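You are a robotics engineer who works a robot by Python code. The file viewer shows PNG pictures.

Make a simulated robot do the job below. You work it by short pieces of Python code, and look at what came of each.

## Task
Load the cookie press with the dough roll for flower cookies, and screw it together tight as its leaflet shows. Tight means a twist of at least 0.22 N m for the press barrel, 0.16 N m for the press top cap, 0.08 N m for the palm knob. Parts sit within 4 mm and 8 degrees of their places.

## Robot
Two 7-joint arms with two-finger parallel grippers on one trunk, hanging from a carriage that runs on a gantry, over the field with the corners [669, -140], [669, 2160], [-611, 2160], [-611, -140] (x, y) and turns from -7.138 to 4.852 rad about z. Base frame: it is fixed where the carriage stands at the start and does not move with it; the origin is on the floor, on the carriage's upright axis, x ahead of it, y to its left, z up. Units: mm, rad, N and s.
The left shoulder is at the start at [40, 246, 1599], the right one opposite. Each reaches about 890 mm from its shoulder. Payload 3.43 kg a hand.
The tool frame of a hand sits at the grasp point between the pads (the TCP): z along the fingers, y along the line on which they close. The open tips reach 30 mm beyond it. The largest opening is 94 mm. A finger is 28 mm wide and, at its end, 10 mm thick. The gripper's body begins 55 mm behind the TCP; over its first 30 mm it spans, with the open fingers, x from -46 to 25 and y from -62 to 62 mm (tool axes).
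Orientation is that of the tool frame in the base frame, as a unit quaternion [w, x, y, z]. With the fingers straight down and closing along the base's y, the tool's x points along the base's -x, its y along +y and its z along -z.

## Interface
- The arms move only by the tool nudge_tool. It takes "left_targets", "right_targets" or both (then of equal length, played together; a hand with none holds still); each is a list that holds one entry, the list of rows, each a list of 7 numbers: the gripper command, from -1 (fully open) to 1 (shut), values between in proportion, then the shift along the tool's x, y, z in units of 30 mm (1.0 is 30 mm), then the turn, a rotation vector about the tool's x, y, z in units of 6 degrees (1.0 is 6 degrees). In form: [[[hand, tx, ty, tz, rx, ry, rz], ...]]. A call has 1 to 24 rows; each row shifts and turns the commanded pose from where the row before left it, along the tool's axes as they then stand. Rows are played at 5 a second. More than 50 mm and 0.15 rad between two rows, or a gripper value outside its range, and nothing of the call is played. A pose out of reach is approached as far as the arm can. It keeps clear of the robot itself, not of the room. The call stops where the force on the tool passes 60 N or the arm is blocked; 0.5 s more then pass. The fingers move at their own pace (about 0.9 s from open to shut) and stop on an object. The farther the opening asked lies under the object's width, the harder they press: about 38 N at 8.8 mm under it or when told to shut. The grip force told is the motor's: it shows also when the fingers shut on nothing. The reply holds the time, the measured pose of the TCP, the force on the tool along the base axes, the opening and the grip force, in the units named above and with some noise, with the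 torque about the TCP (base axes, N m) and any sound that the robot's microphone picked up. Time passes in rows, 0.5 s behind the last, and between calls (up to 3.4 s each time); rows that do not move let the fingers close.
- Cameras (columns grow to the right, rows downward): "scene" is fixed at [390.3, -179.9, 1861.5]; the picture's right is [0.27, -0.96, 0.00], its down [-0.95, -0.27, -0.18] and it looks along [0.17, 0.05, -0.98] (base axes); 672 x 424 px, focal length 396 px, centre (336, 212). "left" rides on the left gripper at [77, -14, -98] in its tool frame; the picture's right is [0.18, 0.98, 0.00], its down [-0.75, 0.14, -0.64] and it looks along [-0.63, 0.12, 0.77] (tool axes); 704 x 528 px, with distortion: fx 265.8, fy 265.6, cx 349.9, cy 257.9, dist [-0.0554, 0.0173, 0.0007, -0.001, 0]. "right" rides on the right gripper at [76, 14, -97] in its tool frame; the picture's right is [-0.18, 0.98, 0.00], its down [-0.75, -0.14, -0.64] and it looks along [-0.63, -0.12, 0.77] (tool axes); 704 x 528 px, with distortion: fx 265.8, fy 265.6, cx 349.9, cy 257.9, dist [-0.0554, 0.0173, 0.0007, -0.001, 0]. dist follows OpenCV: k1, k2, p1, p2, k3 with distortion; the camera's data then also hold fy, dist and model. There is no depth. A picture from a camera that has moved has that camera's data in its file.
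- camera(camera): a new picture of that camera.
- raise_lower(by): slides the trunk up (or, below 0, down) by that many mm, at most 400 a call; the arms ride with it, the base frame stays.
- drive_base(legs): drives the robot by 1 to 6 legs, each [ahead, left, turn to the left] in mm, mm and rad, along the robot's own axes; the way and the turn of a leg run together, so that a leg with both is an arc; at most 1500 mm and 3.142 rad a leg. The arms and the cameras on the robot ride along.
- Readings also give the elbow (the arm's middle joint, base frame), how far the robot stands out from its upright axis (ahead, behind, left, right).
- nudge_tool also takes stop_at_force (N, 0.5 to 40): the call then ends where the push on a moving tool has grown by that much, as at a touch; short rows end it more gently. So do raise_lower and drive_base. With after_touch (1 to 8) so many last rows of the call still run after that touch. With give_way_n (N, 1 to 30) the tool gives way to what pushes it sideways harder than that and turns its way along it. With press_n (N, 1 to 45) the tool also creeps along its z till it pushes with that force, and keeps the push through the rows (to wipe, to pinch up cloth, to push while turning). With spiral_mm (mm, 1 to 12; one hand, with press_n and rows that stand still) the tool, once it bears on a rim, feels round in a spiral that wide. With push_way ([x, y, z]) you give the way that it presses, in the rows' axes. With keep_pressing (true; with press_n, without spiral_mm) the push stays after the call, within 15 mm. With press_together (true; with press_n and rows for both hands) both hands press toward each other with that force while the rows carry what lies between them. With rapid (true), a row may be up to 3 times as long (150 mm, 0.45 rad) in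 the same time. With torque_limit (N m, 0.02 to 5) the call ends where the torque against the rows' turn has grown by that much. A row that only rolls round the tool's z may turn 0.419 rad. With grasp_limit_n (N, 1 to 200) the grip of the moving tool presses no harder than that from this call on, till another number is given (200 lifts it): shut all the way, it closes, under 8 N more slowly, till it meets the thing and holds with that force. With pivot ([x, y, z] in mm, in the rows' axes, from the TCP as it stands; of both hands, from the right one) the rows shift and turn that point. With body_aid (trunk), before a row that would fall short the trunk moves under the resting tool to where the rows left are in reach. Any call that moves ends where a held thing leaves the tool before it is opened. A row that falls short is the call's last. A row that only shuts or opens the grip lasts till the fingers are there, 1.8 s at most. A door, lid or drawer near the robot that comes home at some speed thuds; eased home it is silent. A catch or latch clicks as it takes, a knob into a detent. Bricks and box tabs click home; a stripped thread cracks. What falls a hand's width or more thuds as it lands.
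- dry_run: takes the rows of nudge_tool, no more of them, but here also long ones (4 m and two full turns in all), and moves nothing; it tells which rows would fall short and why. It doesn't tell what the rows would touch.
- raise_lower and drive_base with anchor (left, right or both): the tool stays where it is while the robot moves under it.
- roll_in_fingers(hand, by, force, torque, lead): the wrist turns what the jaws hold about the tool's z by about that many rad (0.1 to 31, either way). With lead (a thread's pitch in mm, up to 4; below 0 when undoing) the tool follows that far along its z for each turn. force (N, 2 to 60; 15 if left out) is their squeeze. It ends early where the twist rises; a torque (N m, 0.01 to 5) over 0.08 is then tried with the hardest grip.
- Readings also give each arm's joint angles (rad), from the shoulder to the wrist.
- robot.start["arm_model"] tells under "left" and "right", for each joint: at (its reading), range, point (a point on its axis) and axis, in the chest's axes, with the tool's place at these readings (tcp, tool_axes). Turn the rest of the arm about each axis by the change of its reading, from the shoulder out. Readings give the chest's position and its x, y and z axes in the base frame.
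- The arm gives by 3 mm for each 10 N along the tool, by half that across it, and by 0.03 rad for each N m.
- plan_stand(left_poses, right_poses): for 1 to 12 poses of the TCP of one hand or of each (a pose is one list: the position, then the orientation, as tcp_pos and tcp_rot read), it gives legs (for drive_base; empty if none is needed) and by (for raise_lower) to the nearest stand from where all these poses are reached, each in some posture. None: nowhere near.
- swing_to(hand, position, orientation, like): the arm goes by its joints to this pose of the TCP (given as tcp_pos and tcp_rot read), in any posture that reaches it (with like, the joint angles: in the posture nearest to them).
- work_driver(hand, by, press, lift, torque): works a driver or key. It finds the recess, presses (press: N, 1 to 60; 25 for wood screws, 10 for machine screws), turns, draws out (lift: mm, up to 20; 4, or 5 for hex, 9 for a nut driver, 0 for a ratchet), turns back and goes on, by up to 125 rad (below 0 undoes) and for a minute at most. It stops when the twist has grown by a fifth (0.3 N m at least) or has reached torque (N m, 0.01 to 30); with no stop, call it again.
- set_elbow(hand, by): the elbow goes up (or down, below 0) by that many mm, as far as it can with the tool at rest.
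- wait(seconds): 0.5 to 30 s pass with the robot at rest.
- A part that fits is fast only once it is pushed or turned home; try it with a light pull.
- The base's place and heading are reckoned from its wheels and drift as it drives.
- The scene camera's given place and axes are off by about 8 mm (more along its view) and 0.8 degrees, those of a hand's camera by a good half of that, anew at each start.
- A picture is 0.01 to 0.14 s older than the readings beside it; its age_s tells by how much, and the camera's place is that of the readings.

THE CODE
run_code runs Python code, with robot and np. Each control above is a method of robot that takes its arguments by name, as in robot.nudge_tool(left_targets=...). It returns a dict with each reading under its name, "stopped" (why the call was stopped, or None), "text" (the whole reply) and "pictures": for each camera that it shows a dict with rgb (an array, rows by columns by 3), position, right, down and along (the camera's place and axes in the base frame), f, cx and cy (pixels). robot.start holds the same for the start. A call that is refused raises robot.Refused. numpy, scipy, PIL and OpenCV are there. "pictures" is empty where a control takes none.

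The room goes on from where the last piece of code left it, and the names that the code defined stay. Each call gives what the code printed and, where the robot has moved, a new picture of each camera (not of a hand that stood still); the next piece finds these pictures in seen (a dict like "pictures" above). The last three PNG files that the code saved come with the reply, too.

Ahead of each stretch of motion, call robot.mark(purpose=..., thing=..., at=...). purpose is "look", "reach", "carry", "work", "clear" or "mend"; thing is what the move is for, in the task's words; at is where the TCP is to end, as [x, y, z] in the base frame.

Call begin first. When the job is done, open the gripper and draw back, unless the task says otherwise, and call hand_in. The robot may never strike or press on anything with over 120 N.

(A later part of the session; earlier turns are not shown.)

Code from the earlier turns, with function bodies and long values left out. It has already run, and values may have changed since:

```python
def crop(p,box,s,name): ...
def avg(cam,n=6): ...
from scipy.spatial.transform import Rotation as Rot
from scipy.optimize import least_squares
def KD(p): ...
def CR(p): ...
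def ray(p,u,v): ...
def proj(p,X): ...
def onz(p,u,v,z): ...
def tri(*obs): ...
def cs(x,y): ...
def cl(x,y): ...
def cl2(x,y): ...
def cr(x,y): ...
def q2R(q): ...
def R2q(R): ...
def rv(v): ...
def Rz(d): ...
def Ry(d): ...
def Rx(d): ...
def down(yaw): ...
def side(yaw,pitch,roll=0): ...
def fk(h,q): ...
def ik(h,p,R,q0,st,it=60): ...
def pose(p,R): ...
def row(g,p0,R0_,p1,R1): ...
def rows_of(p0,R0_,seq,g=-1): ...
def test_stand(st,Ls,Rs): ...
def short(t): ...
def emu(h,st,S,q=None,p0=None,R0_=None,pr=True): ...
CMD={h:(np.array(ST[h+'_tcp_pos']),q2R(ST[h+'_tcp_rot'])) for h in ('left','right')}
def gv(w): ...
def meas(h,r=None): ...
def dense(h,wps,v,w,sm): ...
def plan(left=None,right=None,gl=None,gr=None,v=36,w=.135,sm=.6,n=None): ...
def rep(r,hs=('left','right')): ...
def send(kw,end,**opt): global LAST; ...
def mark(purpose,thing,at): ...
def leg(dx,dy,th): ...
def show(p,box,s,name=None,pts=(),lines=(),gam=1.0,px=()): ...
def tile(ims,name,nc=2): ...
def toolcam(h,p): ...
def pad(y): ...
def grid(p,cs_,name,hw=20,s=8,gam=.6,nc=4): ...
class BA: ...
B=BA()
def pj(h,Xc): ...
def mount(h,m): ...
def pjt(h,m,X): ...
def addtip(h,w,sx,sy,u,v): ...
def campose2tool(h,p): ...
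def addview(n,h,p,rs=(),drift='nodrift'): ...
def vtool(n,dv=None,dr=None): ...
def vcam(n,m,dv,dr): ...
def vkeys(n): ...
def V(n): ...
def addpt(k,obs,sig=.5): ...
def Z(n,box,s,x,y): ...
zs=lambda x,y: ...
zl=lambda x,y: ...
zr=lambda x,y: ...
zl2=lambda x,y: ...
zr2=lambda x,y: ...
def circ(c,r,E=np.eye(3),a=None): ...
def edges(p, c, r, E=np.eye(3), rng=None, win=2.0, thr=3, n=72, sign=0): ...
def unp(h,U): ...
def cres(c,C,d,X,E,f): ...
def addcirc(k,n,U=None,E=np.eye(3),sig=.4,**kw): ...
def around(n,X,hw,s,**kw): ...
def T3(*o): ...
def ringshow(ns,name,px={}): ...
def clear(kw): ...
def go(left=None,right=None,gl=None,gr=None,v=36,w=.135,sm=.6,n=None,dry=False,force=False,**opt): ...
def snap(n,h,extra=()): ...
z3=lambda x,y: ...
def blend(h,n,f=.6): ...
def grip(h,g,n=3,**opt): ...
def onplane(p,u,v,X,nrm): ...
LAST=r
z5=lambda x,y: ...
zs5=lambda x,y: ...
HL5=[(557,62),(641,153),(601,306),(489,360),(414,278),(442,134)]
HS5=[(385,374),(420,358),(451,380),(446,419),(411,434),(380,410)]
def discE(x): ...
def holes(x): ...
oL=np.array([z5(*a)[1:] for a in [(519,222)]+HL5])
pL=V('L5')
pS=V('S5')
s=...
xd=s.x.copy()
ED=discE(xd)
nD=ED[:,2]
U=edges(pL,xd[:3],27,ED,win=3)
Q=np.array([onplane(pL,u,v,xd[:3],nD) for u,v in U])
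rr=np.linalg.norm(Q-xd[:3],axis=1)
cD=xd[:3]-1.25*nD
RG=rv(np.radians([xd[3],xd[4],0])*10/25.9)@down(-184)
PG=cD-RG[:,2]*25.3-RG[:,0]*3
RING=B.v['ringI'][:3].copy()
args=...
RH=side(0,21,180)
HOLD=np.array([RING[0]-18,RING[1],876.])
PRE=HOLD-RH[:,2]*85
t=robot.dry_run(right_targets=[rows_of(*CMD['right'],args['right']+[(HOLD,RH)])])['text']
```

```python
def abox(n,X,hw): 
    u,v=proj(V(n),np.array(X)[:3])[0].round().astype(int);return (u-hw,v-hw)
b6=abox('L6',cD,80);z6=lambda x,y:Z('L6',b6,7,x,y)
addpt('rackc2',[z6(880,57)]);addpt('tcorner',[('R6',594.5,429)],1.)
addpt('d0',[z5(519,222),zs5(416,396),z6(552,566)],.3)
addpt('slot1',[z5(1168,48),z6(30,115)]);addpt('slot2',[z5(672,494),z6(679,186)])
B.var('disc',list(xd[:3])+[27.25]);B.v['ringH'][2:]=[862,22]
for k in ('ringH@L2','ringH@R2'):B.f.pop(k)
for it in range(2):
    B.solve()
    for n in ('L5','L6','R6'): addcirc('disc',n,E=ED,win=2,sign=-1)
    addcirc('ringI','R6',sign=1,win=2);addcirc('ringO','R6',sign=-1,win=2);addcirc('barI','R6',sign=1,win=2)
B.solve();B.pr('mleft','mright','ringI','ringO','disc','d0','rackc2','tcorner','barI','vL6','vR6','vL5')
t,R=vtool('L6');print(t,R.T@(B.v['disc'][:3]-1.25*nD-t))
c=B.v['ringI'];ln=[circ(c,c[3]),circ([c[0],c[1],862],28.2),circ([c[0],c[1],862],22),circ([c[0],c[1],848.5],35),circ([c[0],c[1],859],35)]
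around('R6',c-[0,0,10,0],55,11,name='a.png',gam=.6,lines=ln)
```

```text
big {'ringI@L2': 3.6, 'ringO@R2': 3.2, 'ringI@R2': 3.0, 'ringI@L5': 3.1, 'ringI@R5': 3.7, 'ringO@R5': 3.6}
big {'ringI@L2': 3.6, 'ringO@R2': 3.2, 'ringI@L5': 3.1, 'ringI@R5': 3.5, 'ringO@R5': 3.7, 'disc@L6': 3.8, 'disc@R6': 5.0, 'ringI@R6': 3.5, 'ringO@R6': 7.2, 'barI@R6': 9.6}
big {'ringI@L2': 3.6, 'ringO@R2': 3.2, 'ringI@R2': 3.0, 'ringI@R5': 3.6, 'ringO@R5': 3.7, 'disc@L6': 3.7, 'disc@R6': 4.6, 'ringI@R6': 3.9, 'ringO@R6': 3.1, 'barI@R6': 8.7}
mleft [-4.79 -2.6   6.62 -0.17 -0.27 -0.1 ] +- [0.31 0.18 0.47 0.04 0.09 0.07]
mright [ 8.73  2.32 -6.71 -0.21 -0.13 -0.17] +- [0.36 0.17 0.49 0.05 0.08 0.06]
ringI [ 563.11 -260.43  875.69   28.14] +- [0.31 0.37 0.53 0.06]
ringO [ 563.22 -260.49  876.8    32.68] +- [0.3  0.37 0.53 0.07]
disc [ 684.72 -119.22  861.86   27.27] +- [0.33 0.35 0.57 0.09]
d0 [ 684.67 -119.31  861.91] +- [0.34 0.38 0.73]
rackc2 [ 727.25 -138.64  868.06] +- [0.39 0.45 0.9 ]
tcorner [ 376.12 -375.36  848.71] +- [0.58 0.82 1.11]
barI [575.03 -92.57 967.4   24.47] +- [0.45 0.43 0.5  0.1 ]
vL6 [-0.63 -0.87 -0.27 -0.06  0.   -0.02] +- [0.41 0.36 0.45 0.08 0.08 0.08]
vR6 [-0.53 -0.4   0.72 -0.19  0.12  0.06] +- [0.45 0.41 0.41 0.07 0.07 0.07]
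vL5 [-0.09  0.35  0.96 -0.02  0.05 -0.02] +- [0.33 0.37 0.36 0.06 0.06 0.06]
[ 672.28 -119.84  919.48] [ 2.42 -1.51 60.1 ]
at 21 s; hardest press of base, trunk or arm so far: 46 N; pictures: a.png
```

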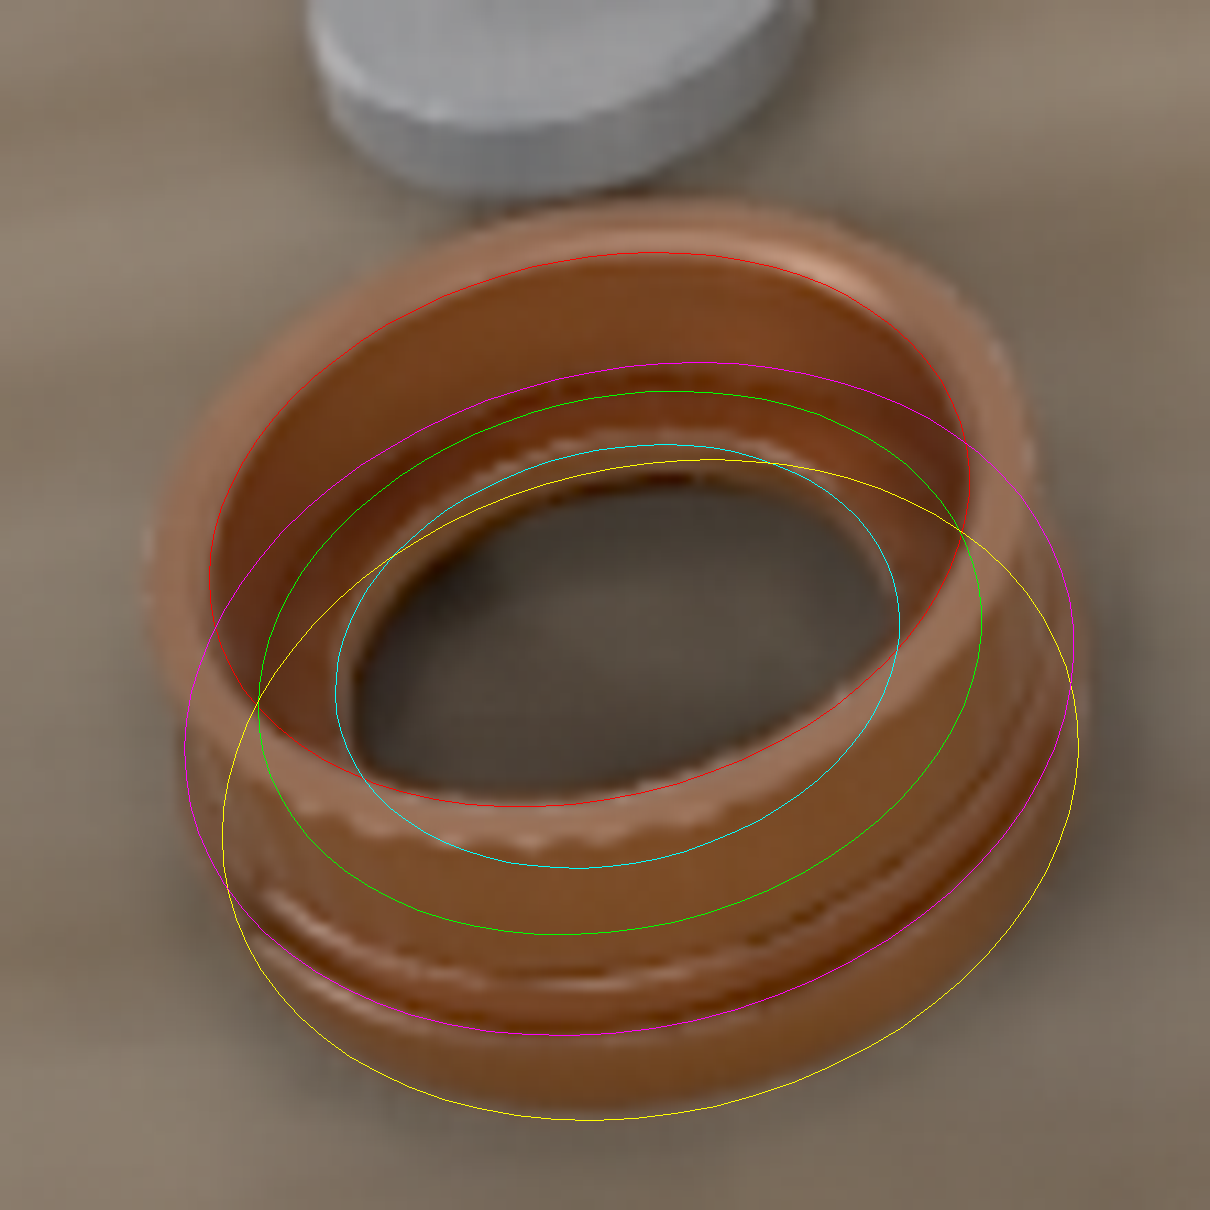

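```python
B.f.pop('barI@R6');B.solve()
blend('left','L6',1.);cD=B.v['disc'][:3]-1.25*nD
PG=cD-RG[:,2]*24.8-RG[:,0]*3
mark('mend','flower disc',PG)
go(left=[(PG,RG)],gl=gv(66),v=12,stop_at_force=4)
if not LAST['stopped']:
    kw={'left_targets':[[[gv(w),0,0,0,0,0,0] for w in (60,55,50.5,50.5,50.5)]]};send(kw,{'left':(CMD['left'],gv(50.5))})
snap('L7','left')
around('L7',cD,90,6,name='a.png',gam=.7,lines=[circ(B.v['disc'],27.25,ED)])
p=avg('right');show(p,(160,70,290,180),8,'b.png',gam=.7)
```

```text
big {'ringI@L2': 3.7, 'ringO@R2': 3.2, 'ringI@R2': 3.0, 'ringI@L5': 3.1, 'ringI@R5': 3.7, 'ringO@R5': 3.6, 'disc@L6': 3.6, 'disc@R6': 4.9, 'ringI@R6': 3.6, 'ringO@R6': 3.0}
blend [ 0.86 -1.15  0.42] [ 0.03 -0.09 -0.16]
 pred left [ 0.11  0.47 -1.29  1.44 -0.23 -1.13 -0.62] elbow [ 838.  101. 1286.] wall gap 208 leaflet gap 86
t 22.6 stopped: None {"left joints allow a turn about the tool's z of": [3.84, -3.316], 'hardest press of base, trunk or arm so far': '46 N', 'stops so far': 1}
left [ 676.8 -118.9  885.5] err [-1.36 -0.4   0.42] [ 0.04 -0.11 -0.14] F [0.0, 0.5, 0.0] M [0.01, 0.03, 0.01] open 65.8 0.1 
   q [0.108, 0.468, -1.295, 1.449, -0.236, -1.133, -0.614] elbow [839.1, 101.2, 1285.0]
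t 24.2 stopped: None {'left_mean force': [-0.08, -0.02, -0.01], 'right_mean force': [0.19, -0.17, 0.07], "left joints allow a turn about the tool's z of": [3.84, -3.316], 'hardest press of base, trunk or arm so far': '46 N', 'stops so far': 1}
left [ 677.6 -117.9  886.5] err [-0.56  0.6   1.42] [-0.1   0.01  0.2 ] F [-0.1, 0.5, 0.2] M [0.01, 0.0, -0.01] open 53.4 9.6 
   q [0.106, 0.469, -1.293, 1.45, -0.234, -1.133, -0.611] elbow [839.8, 101.0, 1284.9]
at 24 s; hardest press of base, trunk or arm so far: 46 N; pictures: scene, left, a.png, b.png
```

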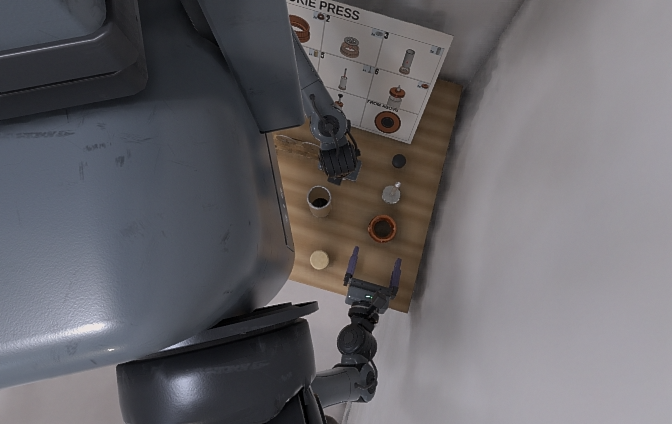

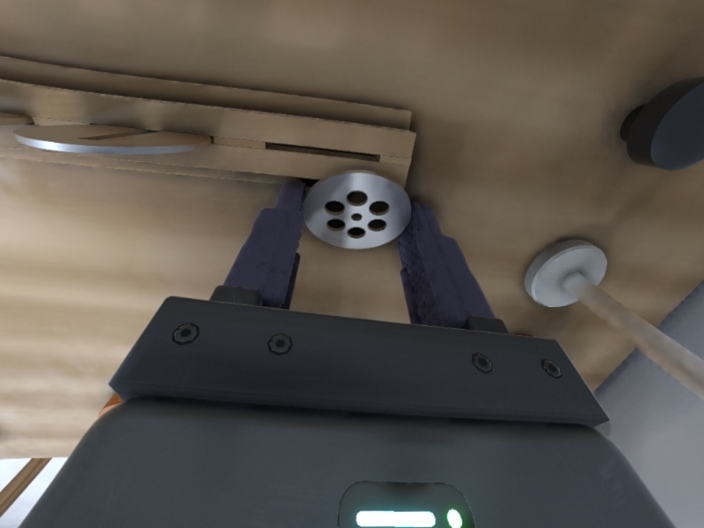

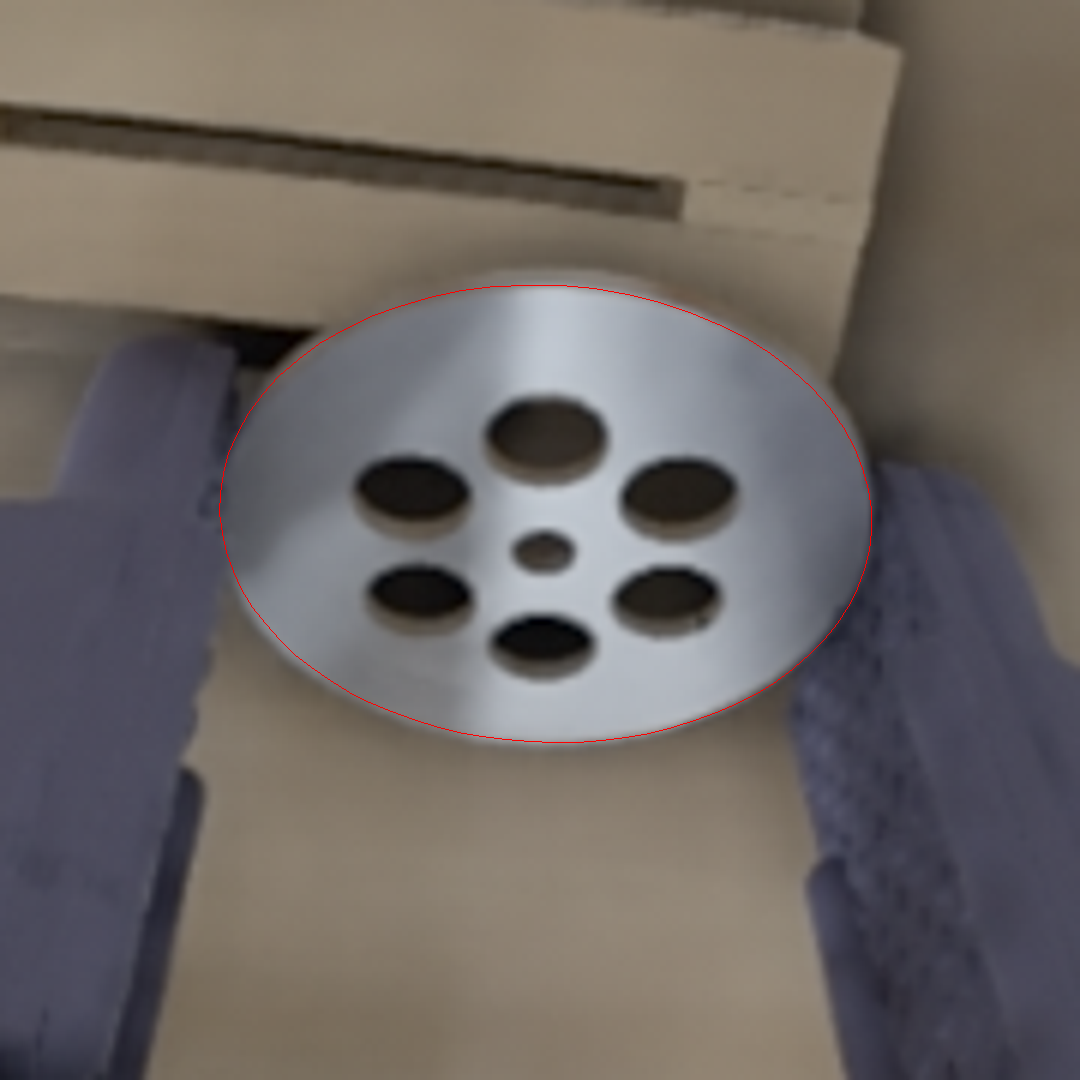

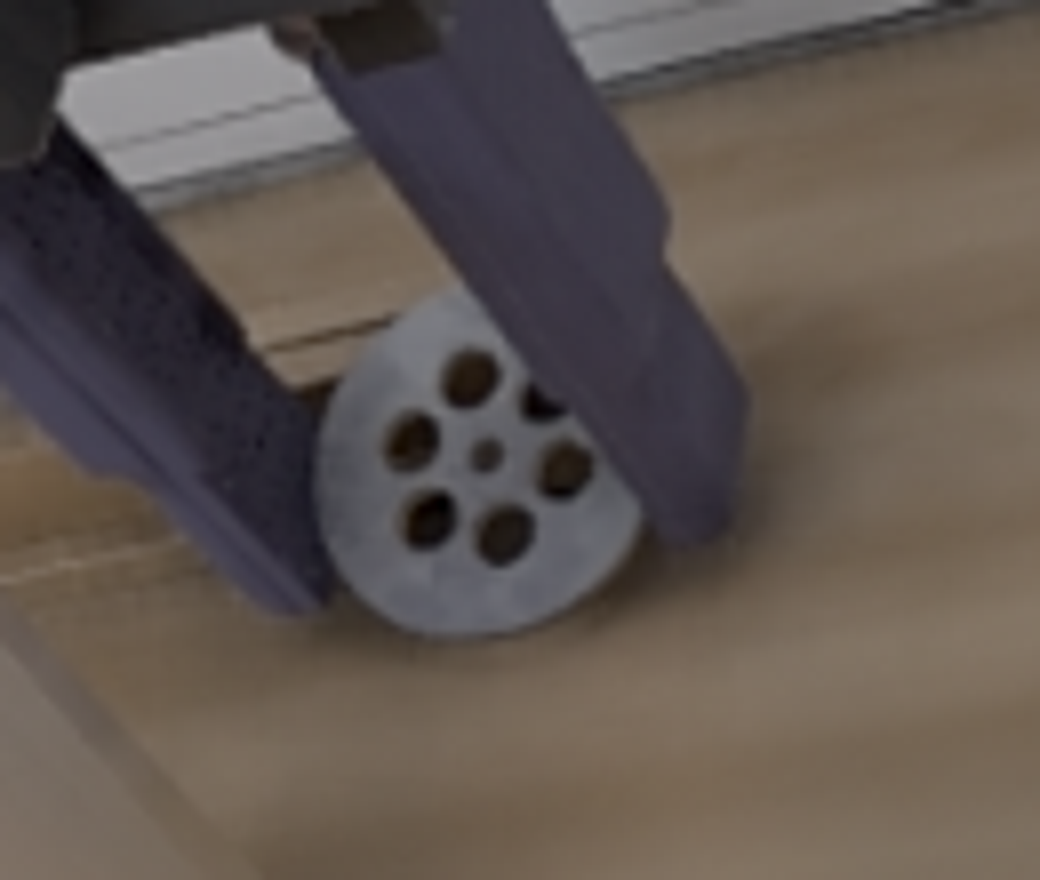

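```python
t,R=vtool('L7');dT=R.T@(cD-t);dT[1]=0;ET=R.T@ED;print(dT,ET[:,2])
def boxpts(x,y,z,s=8):
    return np.stack(np.meshgrid(*[np.linspace(a,b,int(abs(b-a)/s)+2) for a,b in (x,y,z)]),-1).reshape(-1,3)
def handpts(h,w):
    c=mount(h,B.v['m'+h])[0];P=[boxpts((-46,26),(-max(52,w/2+16),max(52,w/2+16)),(-125,-55)),boxpts((c[0]-18,c[0]+32),(c[1]-24,c[1]+24),(c[2]-40,c[2]+18))]
    for s in (-1,1): P+=[boxpts((-14,14),(s*w/2,s*(w/2+10)),(5,30)),boxpts((-16,16),(s*w/2,s*(w/2+17)),(-55,5))]
    return np.concatenate(P)
OBS={'barrel':(575,-92.5,28,968),'rod':(656.5,-260.3,7,973),'piston':(656.5,-260.3,24,860),'dough':(441,-131.8,23,914),'knob':(743,-256,19,877),'cap':(477.6,40.7,33,873),'ring':(563,-260.4,35,876.5)}
def obsgap(kw,h,w,skip=()):
    p,R=CMD[h];HP=handpts(h,w);o={k:1e9 for k in OBS if k not in skip};zm=1e9
    for x in kw[h+'_targets'][0]:
        p=p+R@np.array(x[1:4])*30;R=R@rv(np.radians(np.array(x[4:])*6));X=HP@R.T+p;zm=min(zm,X[:,2].min())
        for k in o:
            a=OBS[k];dr=np.hypot(X[:,0]-a[0],X[:,1]-a[1])-a[2];dz=X[:,2]-a[3]
            o[k]=min(o[k],np.where((dr<0)&(dz<0),np.maximum(dr,dz),np.hypot(dr.clip(0),dz.clip(0))).min())
    print(' gaps',h,{k:round(v) for k,v in o.items()},'table',round(zm-849.5));return min(o.values())
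def level(R,nT):
    n=R@nT;a=np.cross(n,[0,0,1.]);return rv(a/np.linalg.norm(a)*np.arcsin(np.linalg.norm(a)))@R
RING=B.v['ringI'][:3].copy()
RP_=level(down(-133),ET[:,2]);Rm=rv(.6*Rot.from_matrix(RP_@RG.T).as_rotvec())@RG
at=lambda c,R:(np.array(c,float)-R@dT,R)
args=dict(left=[at(cD+[-3,0,35],RG),at([625,-172,915],Rm),at([RING[0]+12,RING[1]+20,910],RP_),at([RING[0],RING[1],894],RP_)],v=20,w=.08)
g=obsgap(plan(**args)[0],'left',54)
assert g>5
mark('carry','flower disc',args['left'][-1][0])
go(**args)
snap('L8','left');snap('R8','right')
```

```text
[ 2.97  0.   25.75] [-0.27 -0.   -0.96]
 gaps left {'barrel': 8, 'rod': 13, 'piston': 46, 'dough': 105, 'knob': 88, 'cap': 162, 'ring': 10} table 10
 pred left [-0.08  0.09 -0.78  1.32 -0.22 -0.95 -0.26] elbow [ 711.   87. 1259.] wall gap 106 leaflet gap 87
t 28.3 stopped: None {"left joints allow a turn about the tool's z of": [4.712, -1.047], 'hardest press of base, trunk or arm so far': '46 N', 'stops so far': 1}
left [ 565.6 -256.8  920. ] err [-0.2   0.38  0.42] [0.02 0.06 0.12] F [0.5, 0.1, -0.8] M [-0.02, -0.02, 0.01] open 53.4 10.0 
   q [-0.073, 0.089, -0.782, 1.328, -0.23, -0.951, -0.244] elbow [712.9, 83.9, 1258.3]
at 28 s; hardest press of base, trunk or arm so far: 46 N; pictures: scene, left
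```

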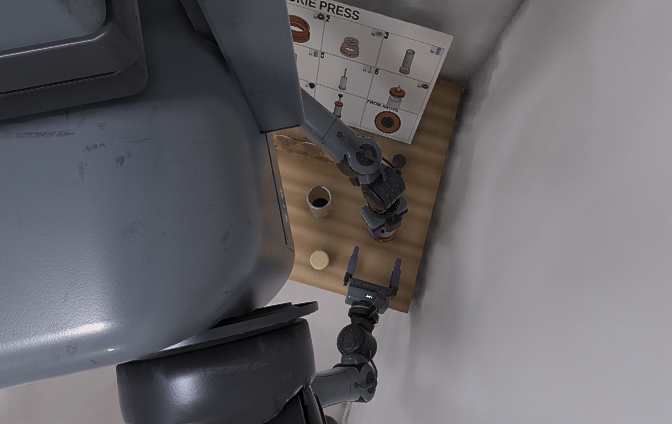

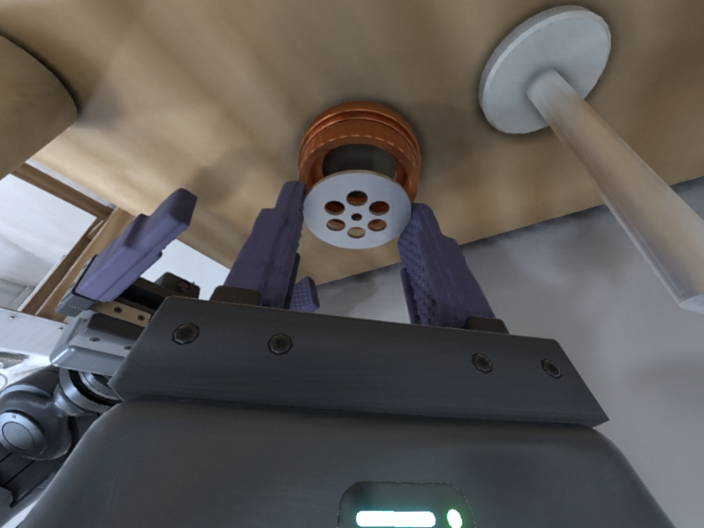

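```python
t,R=vtool('L8');B.var('disc8',list(t+R@dT+[0,0,1.25])+[27.27],[50,50,50,.1])
for it in range(2):
    px={}
    px['L8']=[addcirc('ringI','L8',sign=1,win=2.5,rng=[(-60,60)]),addcirc('ringO','L8',sign=-1,win=2,rng=[(-60,60)]),addcirc('disc8','L8',sign=-1,win=2)]
    px['R8']=[addcirc('ringI','R8',sign=1,win=2,rng=[(-20,100)]),addcirc('ringO','R8',sign=-1,win=2,rng=[(-20,100)]),addcirc('disc8','R8',sign=-1,win=2.5,rng=[(0,220)])]
    B.solve(verbose=False)
B.pr('disc8','ringI','ringO','vL8','vR8')
for n,nm in (('L8','a.png'),('R8','b.png')):
    around(n,RING+[0,0,5],85 if n=='L8' else 65,7 if n=='L8' else 9,name=nm,gam=.7,lines=[circ(B.v[k],B.v[k][3]) for k in ('ringO','ringI','disc8')],px=px[n])
```

```text
disc8 [ 562.97 -260.02  895.89   27.22] +- [0.29 0.31 0.43 0.07]
ringI [ 562.91 -260.15  875.59   28.02] +- [0.27 0.3  0.43 0.06]
ringO [ 563.14 -260.32  876.16   32.81] +- [0.26 0.3  0.43 0.07]
vL8 [-0.35 -0.25  0.39 -0.03 -0.06 -0.  ] +- [0.33 0.33 0.4  0.08 0.08 0.08]
vR8 [ 0.05 -0.23 -0.59 -0.04  0.04 -0.01] +- [0.48 0.35 0.49 0.08 0.08 0.08]
at 28 s; hardest press of base, trunk or arm so far: 46 N; pictures: a.png, b.png
```

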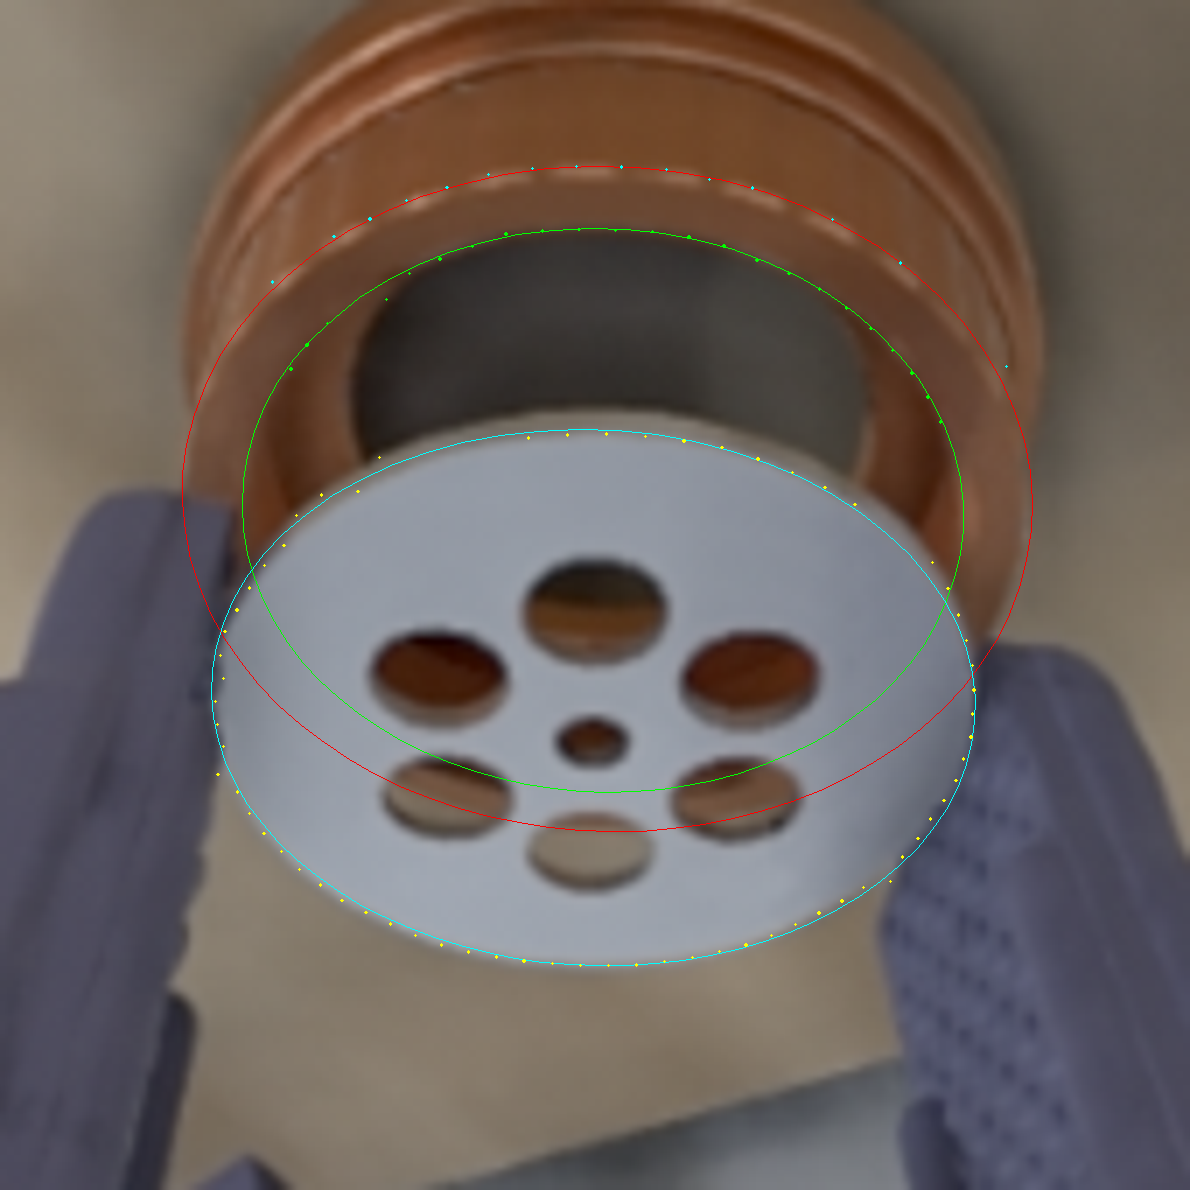

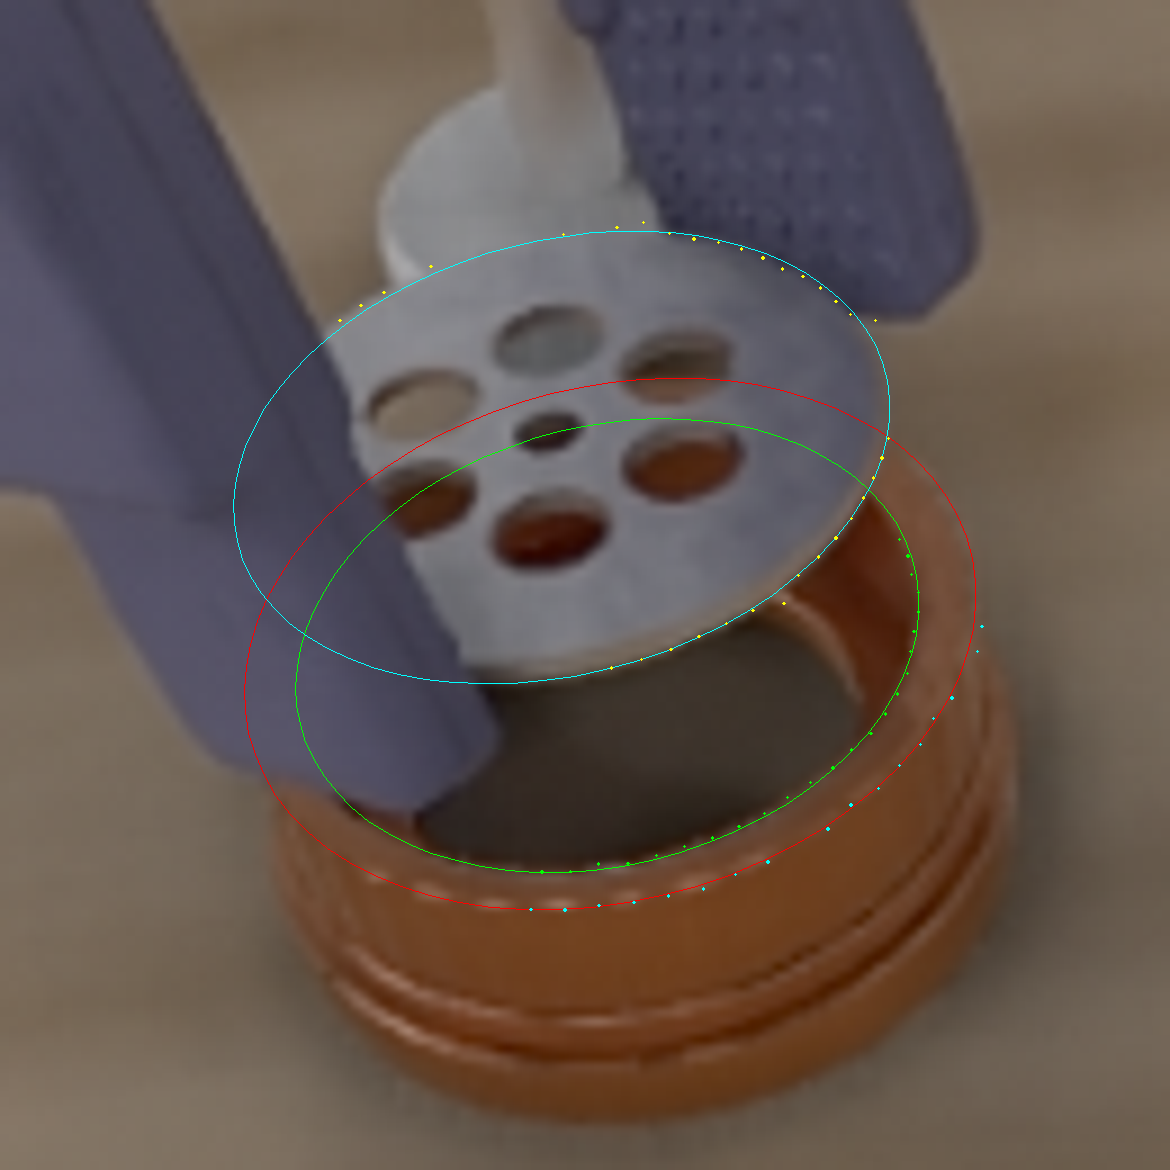

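```python
bl=abox('L8',RING+[0,0,5],85);br=abox('R8',RING+[0,0,5],65)
B.f.pop('disc8@R8');addpt('disc8',[Z('L8',bl,7,593,743),Z('R8',br,9,548,431)],.25)
addcirc('disc8','L8',sign=-1,win=2);B.f['disc8c']=B.f['disc8@L8'];addpt('disc8',[Z('L8',bl,7,593,743)],.25)
B.solve(verbose=False);B.pr('disc8','ringI','ringO')
RING=(B.v['ringI'][:3]+B.v['ringO'][:3])/2;d=RING-B.v['disc8'][:3]
t,R=vtool('L8');zl_=(t+R@[13.4,0,30])[2];d[2]=877.2-zl_;print(d)
mark('carry','flower disc',CMD['left'][0]+d)
go(left=[(CMD['left'][0]+d,CMD['left'][1])],v=6)
snap('L9','left');p9=avg('right')
addcirc('ringI','L9',sign=1,win=2.5,rng=[(-60,60)]);addcirc('ringO','L9',sign=-1,win=2,rng=[(-60,60)]);B.solve(verbose=False)
c9=B.v['disc8'][:3]+d;q=V('R8');q['rgb']=p9['rgb']
ln=[circ(B.v[k],B.v[k][3]) for k in ('ringO','ringI')]+[circ(c9,27.25)]
around('L9',RING+[0,0,5],85,7,name='a.png',gam=.7,lines=ln,pts=[c9]);around(q,RING+[0,0,5],65,9,name='b.png',gam=.7,lines=ln,pts=[c9])
```

```text
disc8 [ 563.41 -259.49  896.6    27.16] +- [0.3  0.33 0.45 0.08]
ringI [ 562.89 -260.16  875.51   28.03] +- [0.27 0.3  0.43 0.06]
ringO [ 563.11 -260.33  876.09   32.83] +- [0.27 0.3  0.43 0.07]
[ -0.41  -0.76 -10.05]
 pred left [-0.06  0.08 -0.79  1.28 -0.22 -0.92 -0.25] elbow [ 712.   80. 1259.] wall gap 105 leaflet gap 192
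t 29.4 stopped: None {"left joints allow a turn about the tool's z of": [4.712, -1.047], 'hardest press of base, trunk or arm so far': '46 N', 'stops so far': 1}
left [ 564.9 -258.2  910.3] err [-0.49 -0.26  0.76] [0.01 0.05 0.01] F [1.1, 1.0, -0.7] M [-0.01, 0.0, 0.04] open 53.4 9.7 
   q [-0.059, 0.079, -0.789, 1.279, -0.222, -0.92, -0.25] elbow [710.5, 79.4, 1258.4]
at 29 s; hardest press of base, trunk or arm so far: 46 N; pictures: scene, left, a.png, b.png
```

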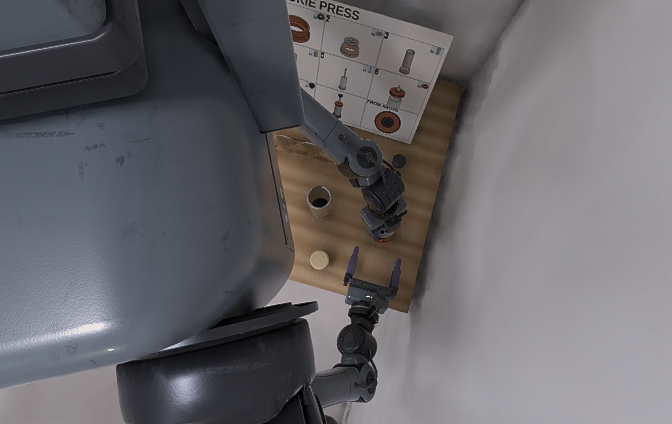

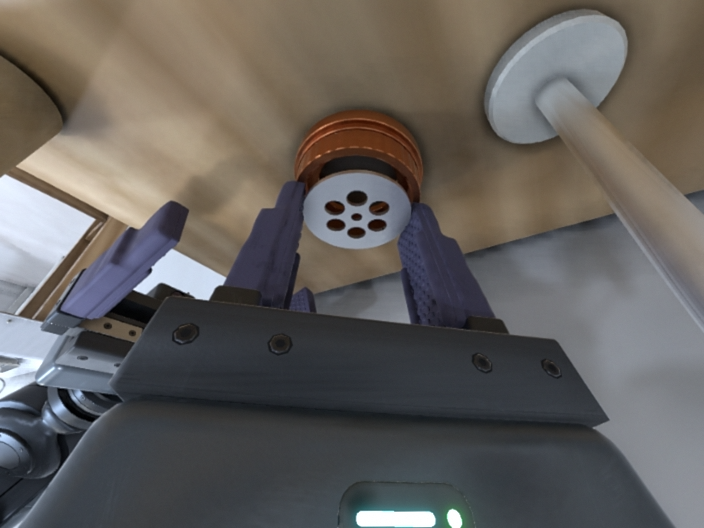

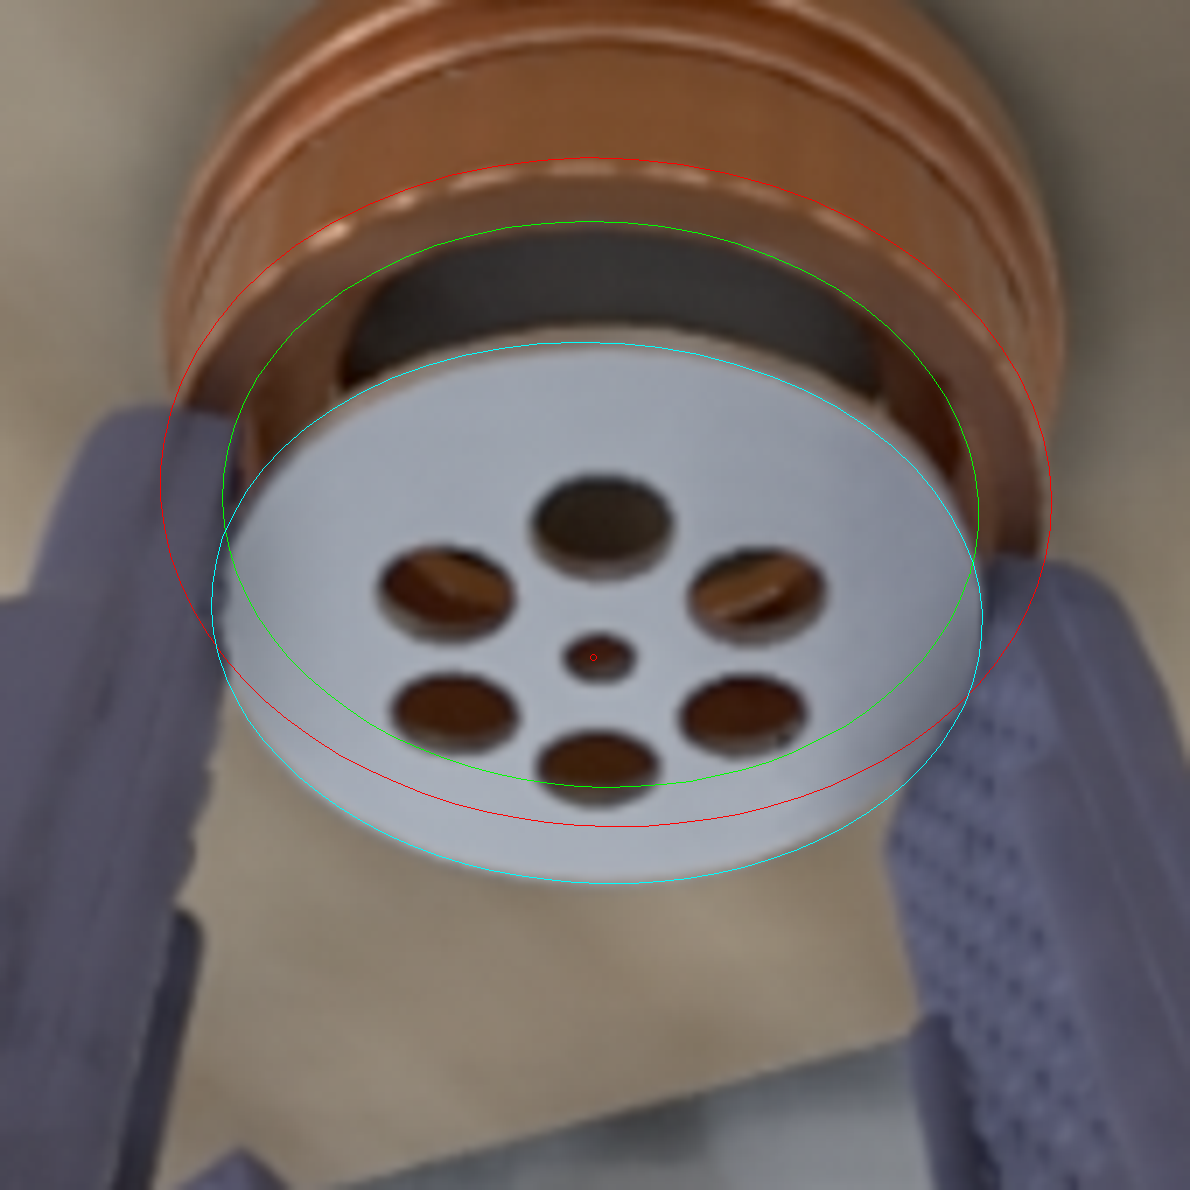

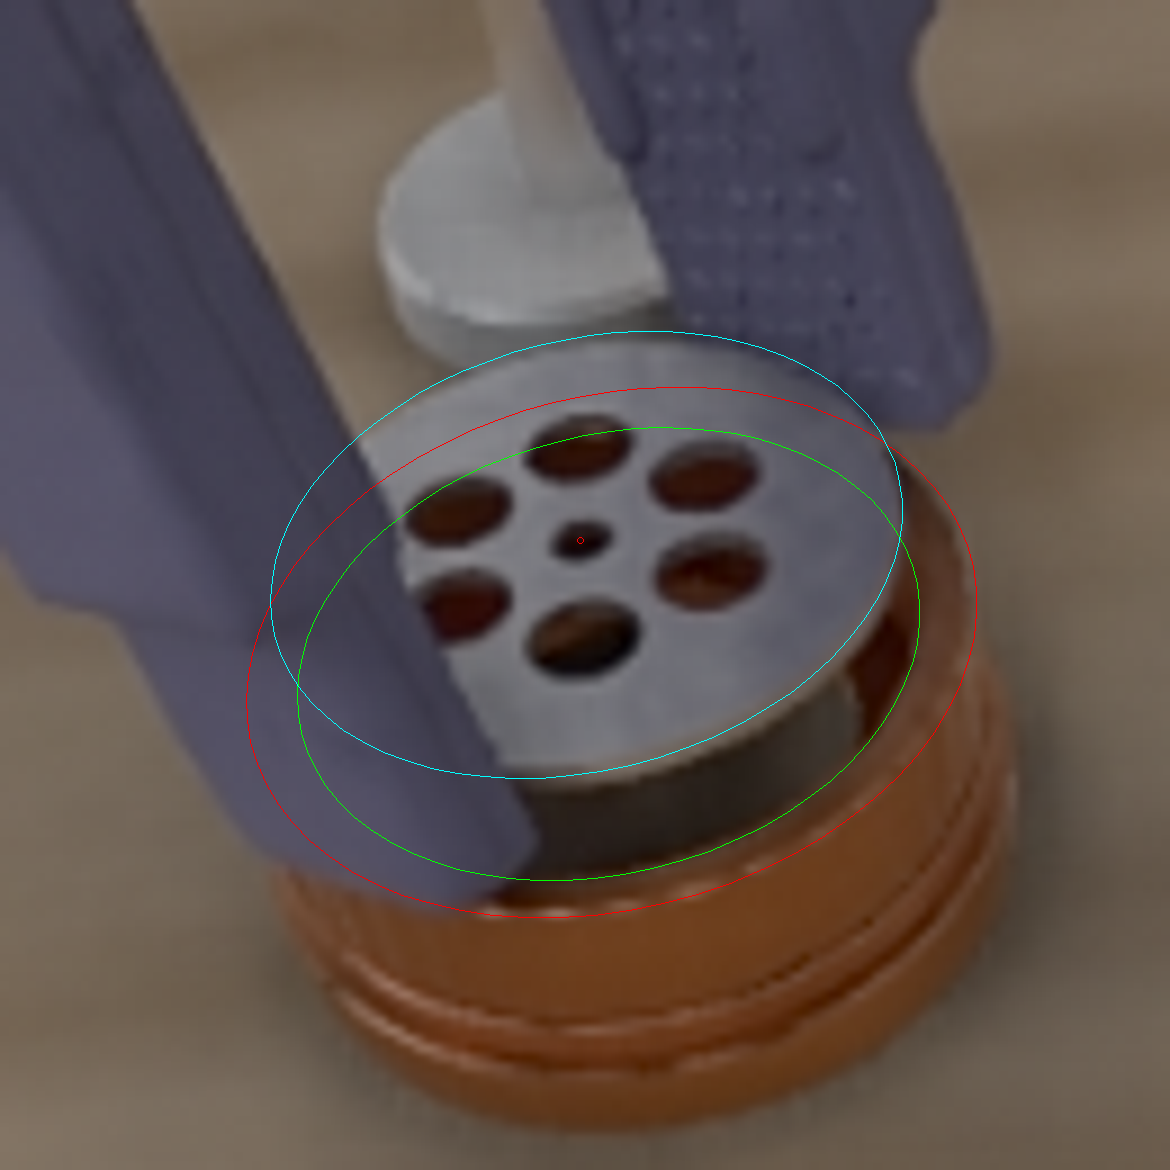

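```python
mark('clear','flower disc',CMD['left'][0])
grip('left',gv(66),n=2)
snap('L10','left');q=V('R8');q['rgb']=avg('right')['rgb']
ln=[circ(B.v[k],B.v[k][3]) for k in ('ringO','ringI')]+[circ([RING[0],RING[1],866],27.25)]
around('L10',RING+[0,0,5],85,7,name='a.png',gam=.7,lines=ln,pts=[[RING[0],RING[1],866]]);around(q,RING+[0,0,5],65,9,name='b.png',gam=.7,lines=ln,pts=[[RING[0],RING[1],866]])
```

```text
t 30.4 stopped: None {'left_mean force': [0.26, -0.23, -0.2], 'right_mean force': [0.08, 0.0, -0.16], "left joints allow a turn about the tool's z of": [4.712, -1.047], 'hardest press of base, trunk or arm so far': '46 N', 'stops so far': 1}
left [ 564.8 -258.4  910.5] err [-0.59 -0.46  0.96] [0.01 0.05 0.01] F [0.0, -0.4, 0.2] M [0.01, 0.02, 0.03] open 66.3 0.0 
   q [-0.059, 0.079, -0.789, 1.279, -0.222, -0.92, -0.25] elbow [710.5, 79.4, 1258.4]
at 30 s; hardest press of base, trunk or arm so far: 46 N; pictures: scene, left, a.png, b.png
```

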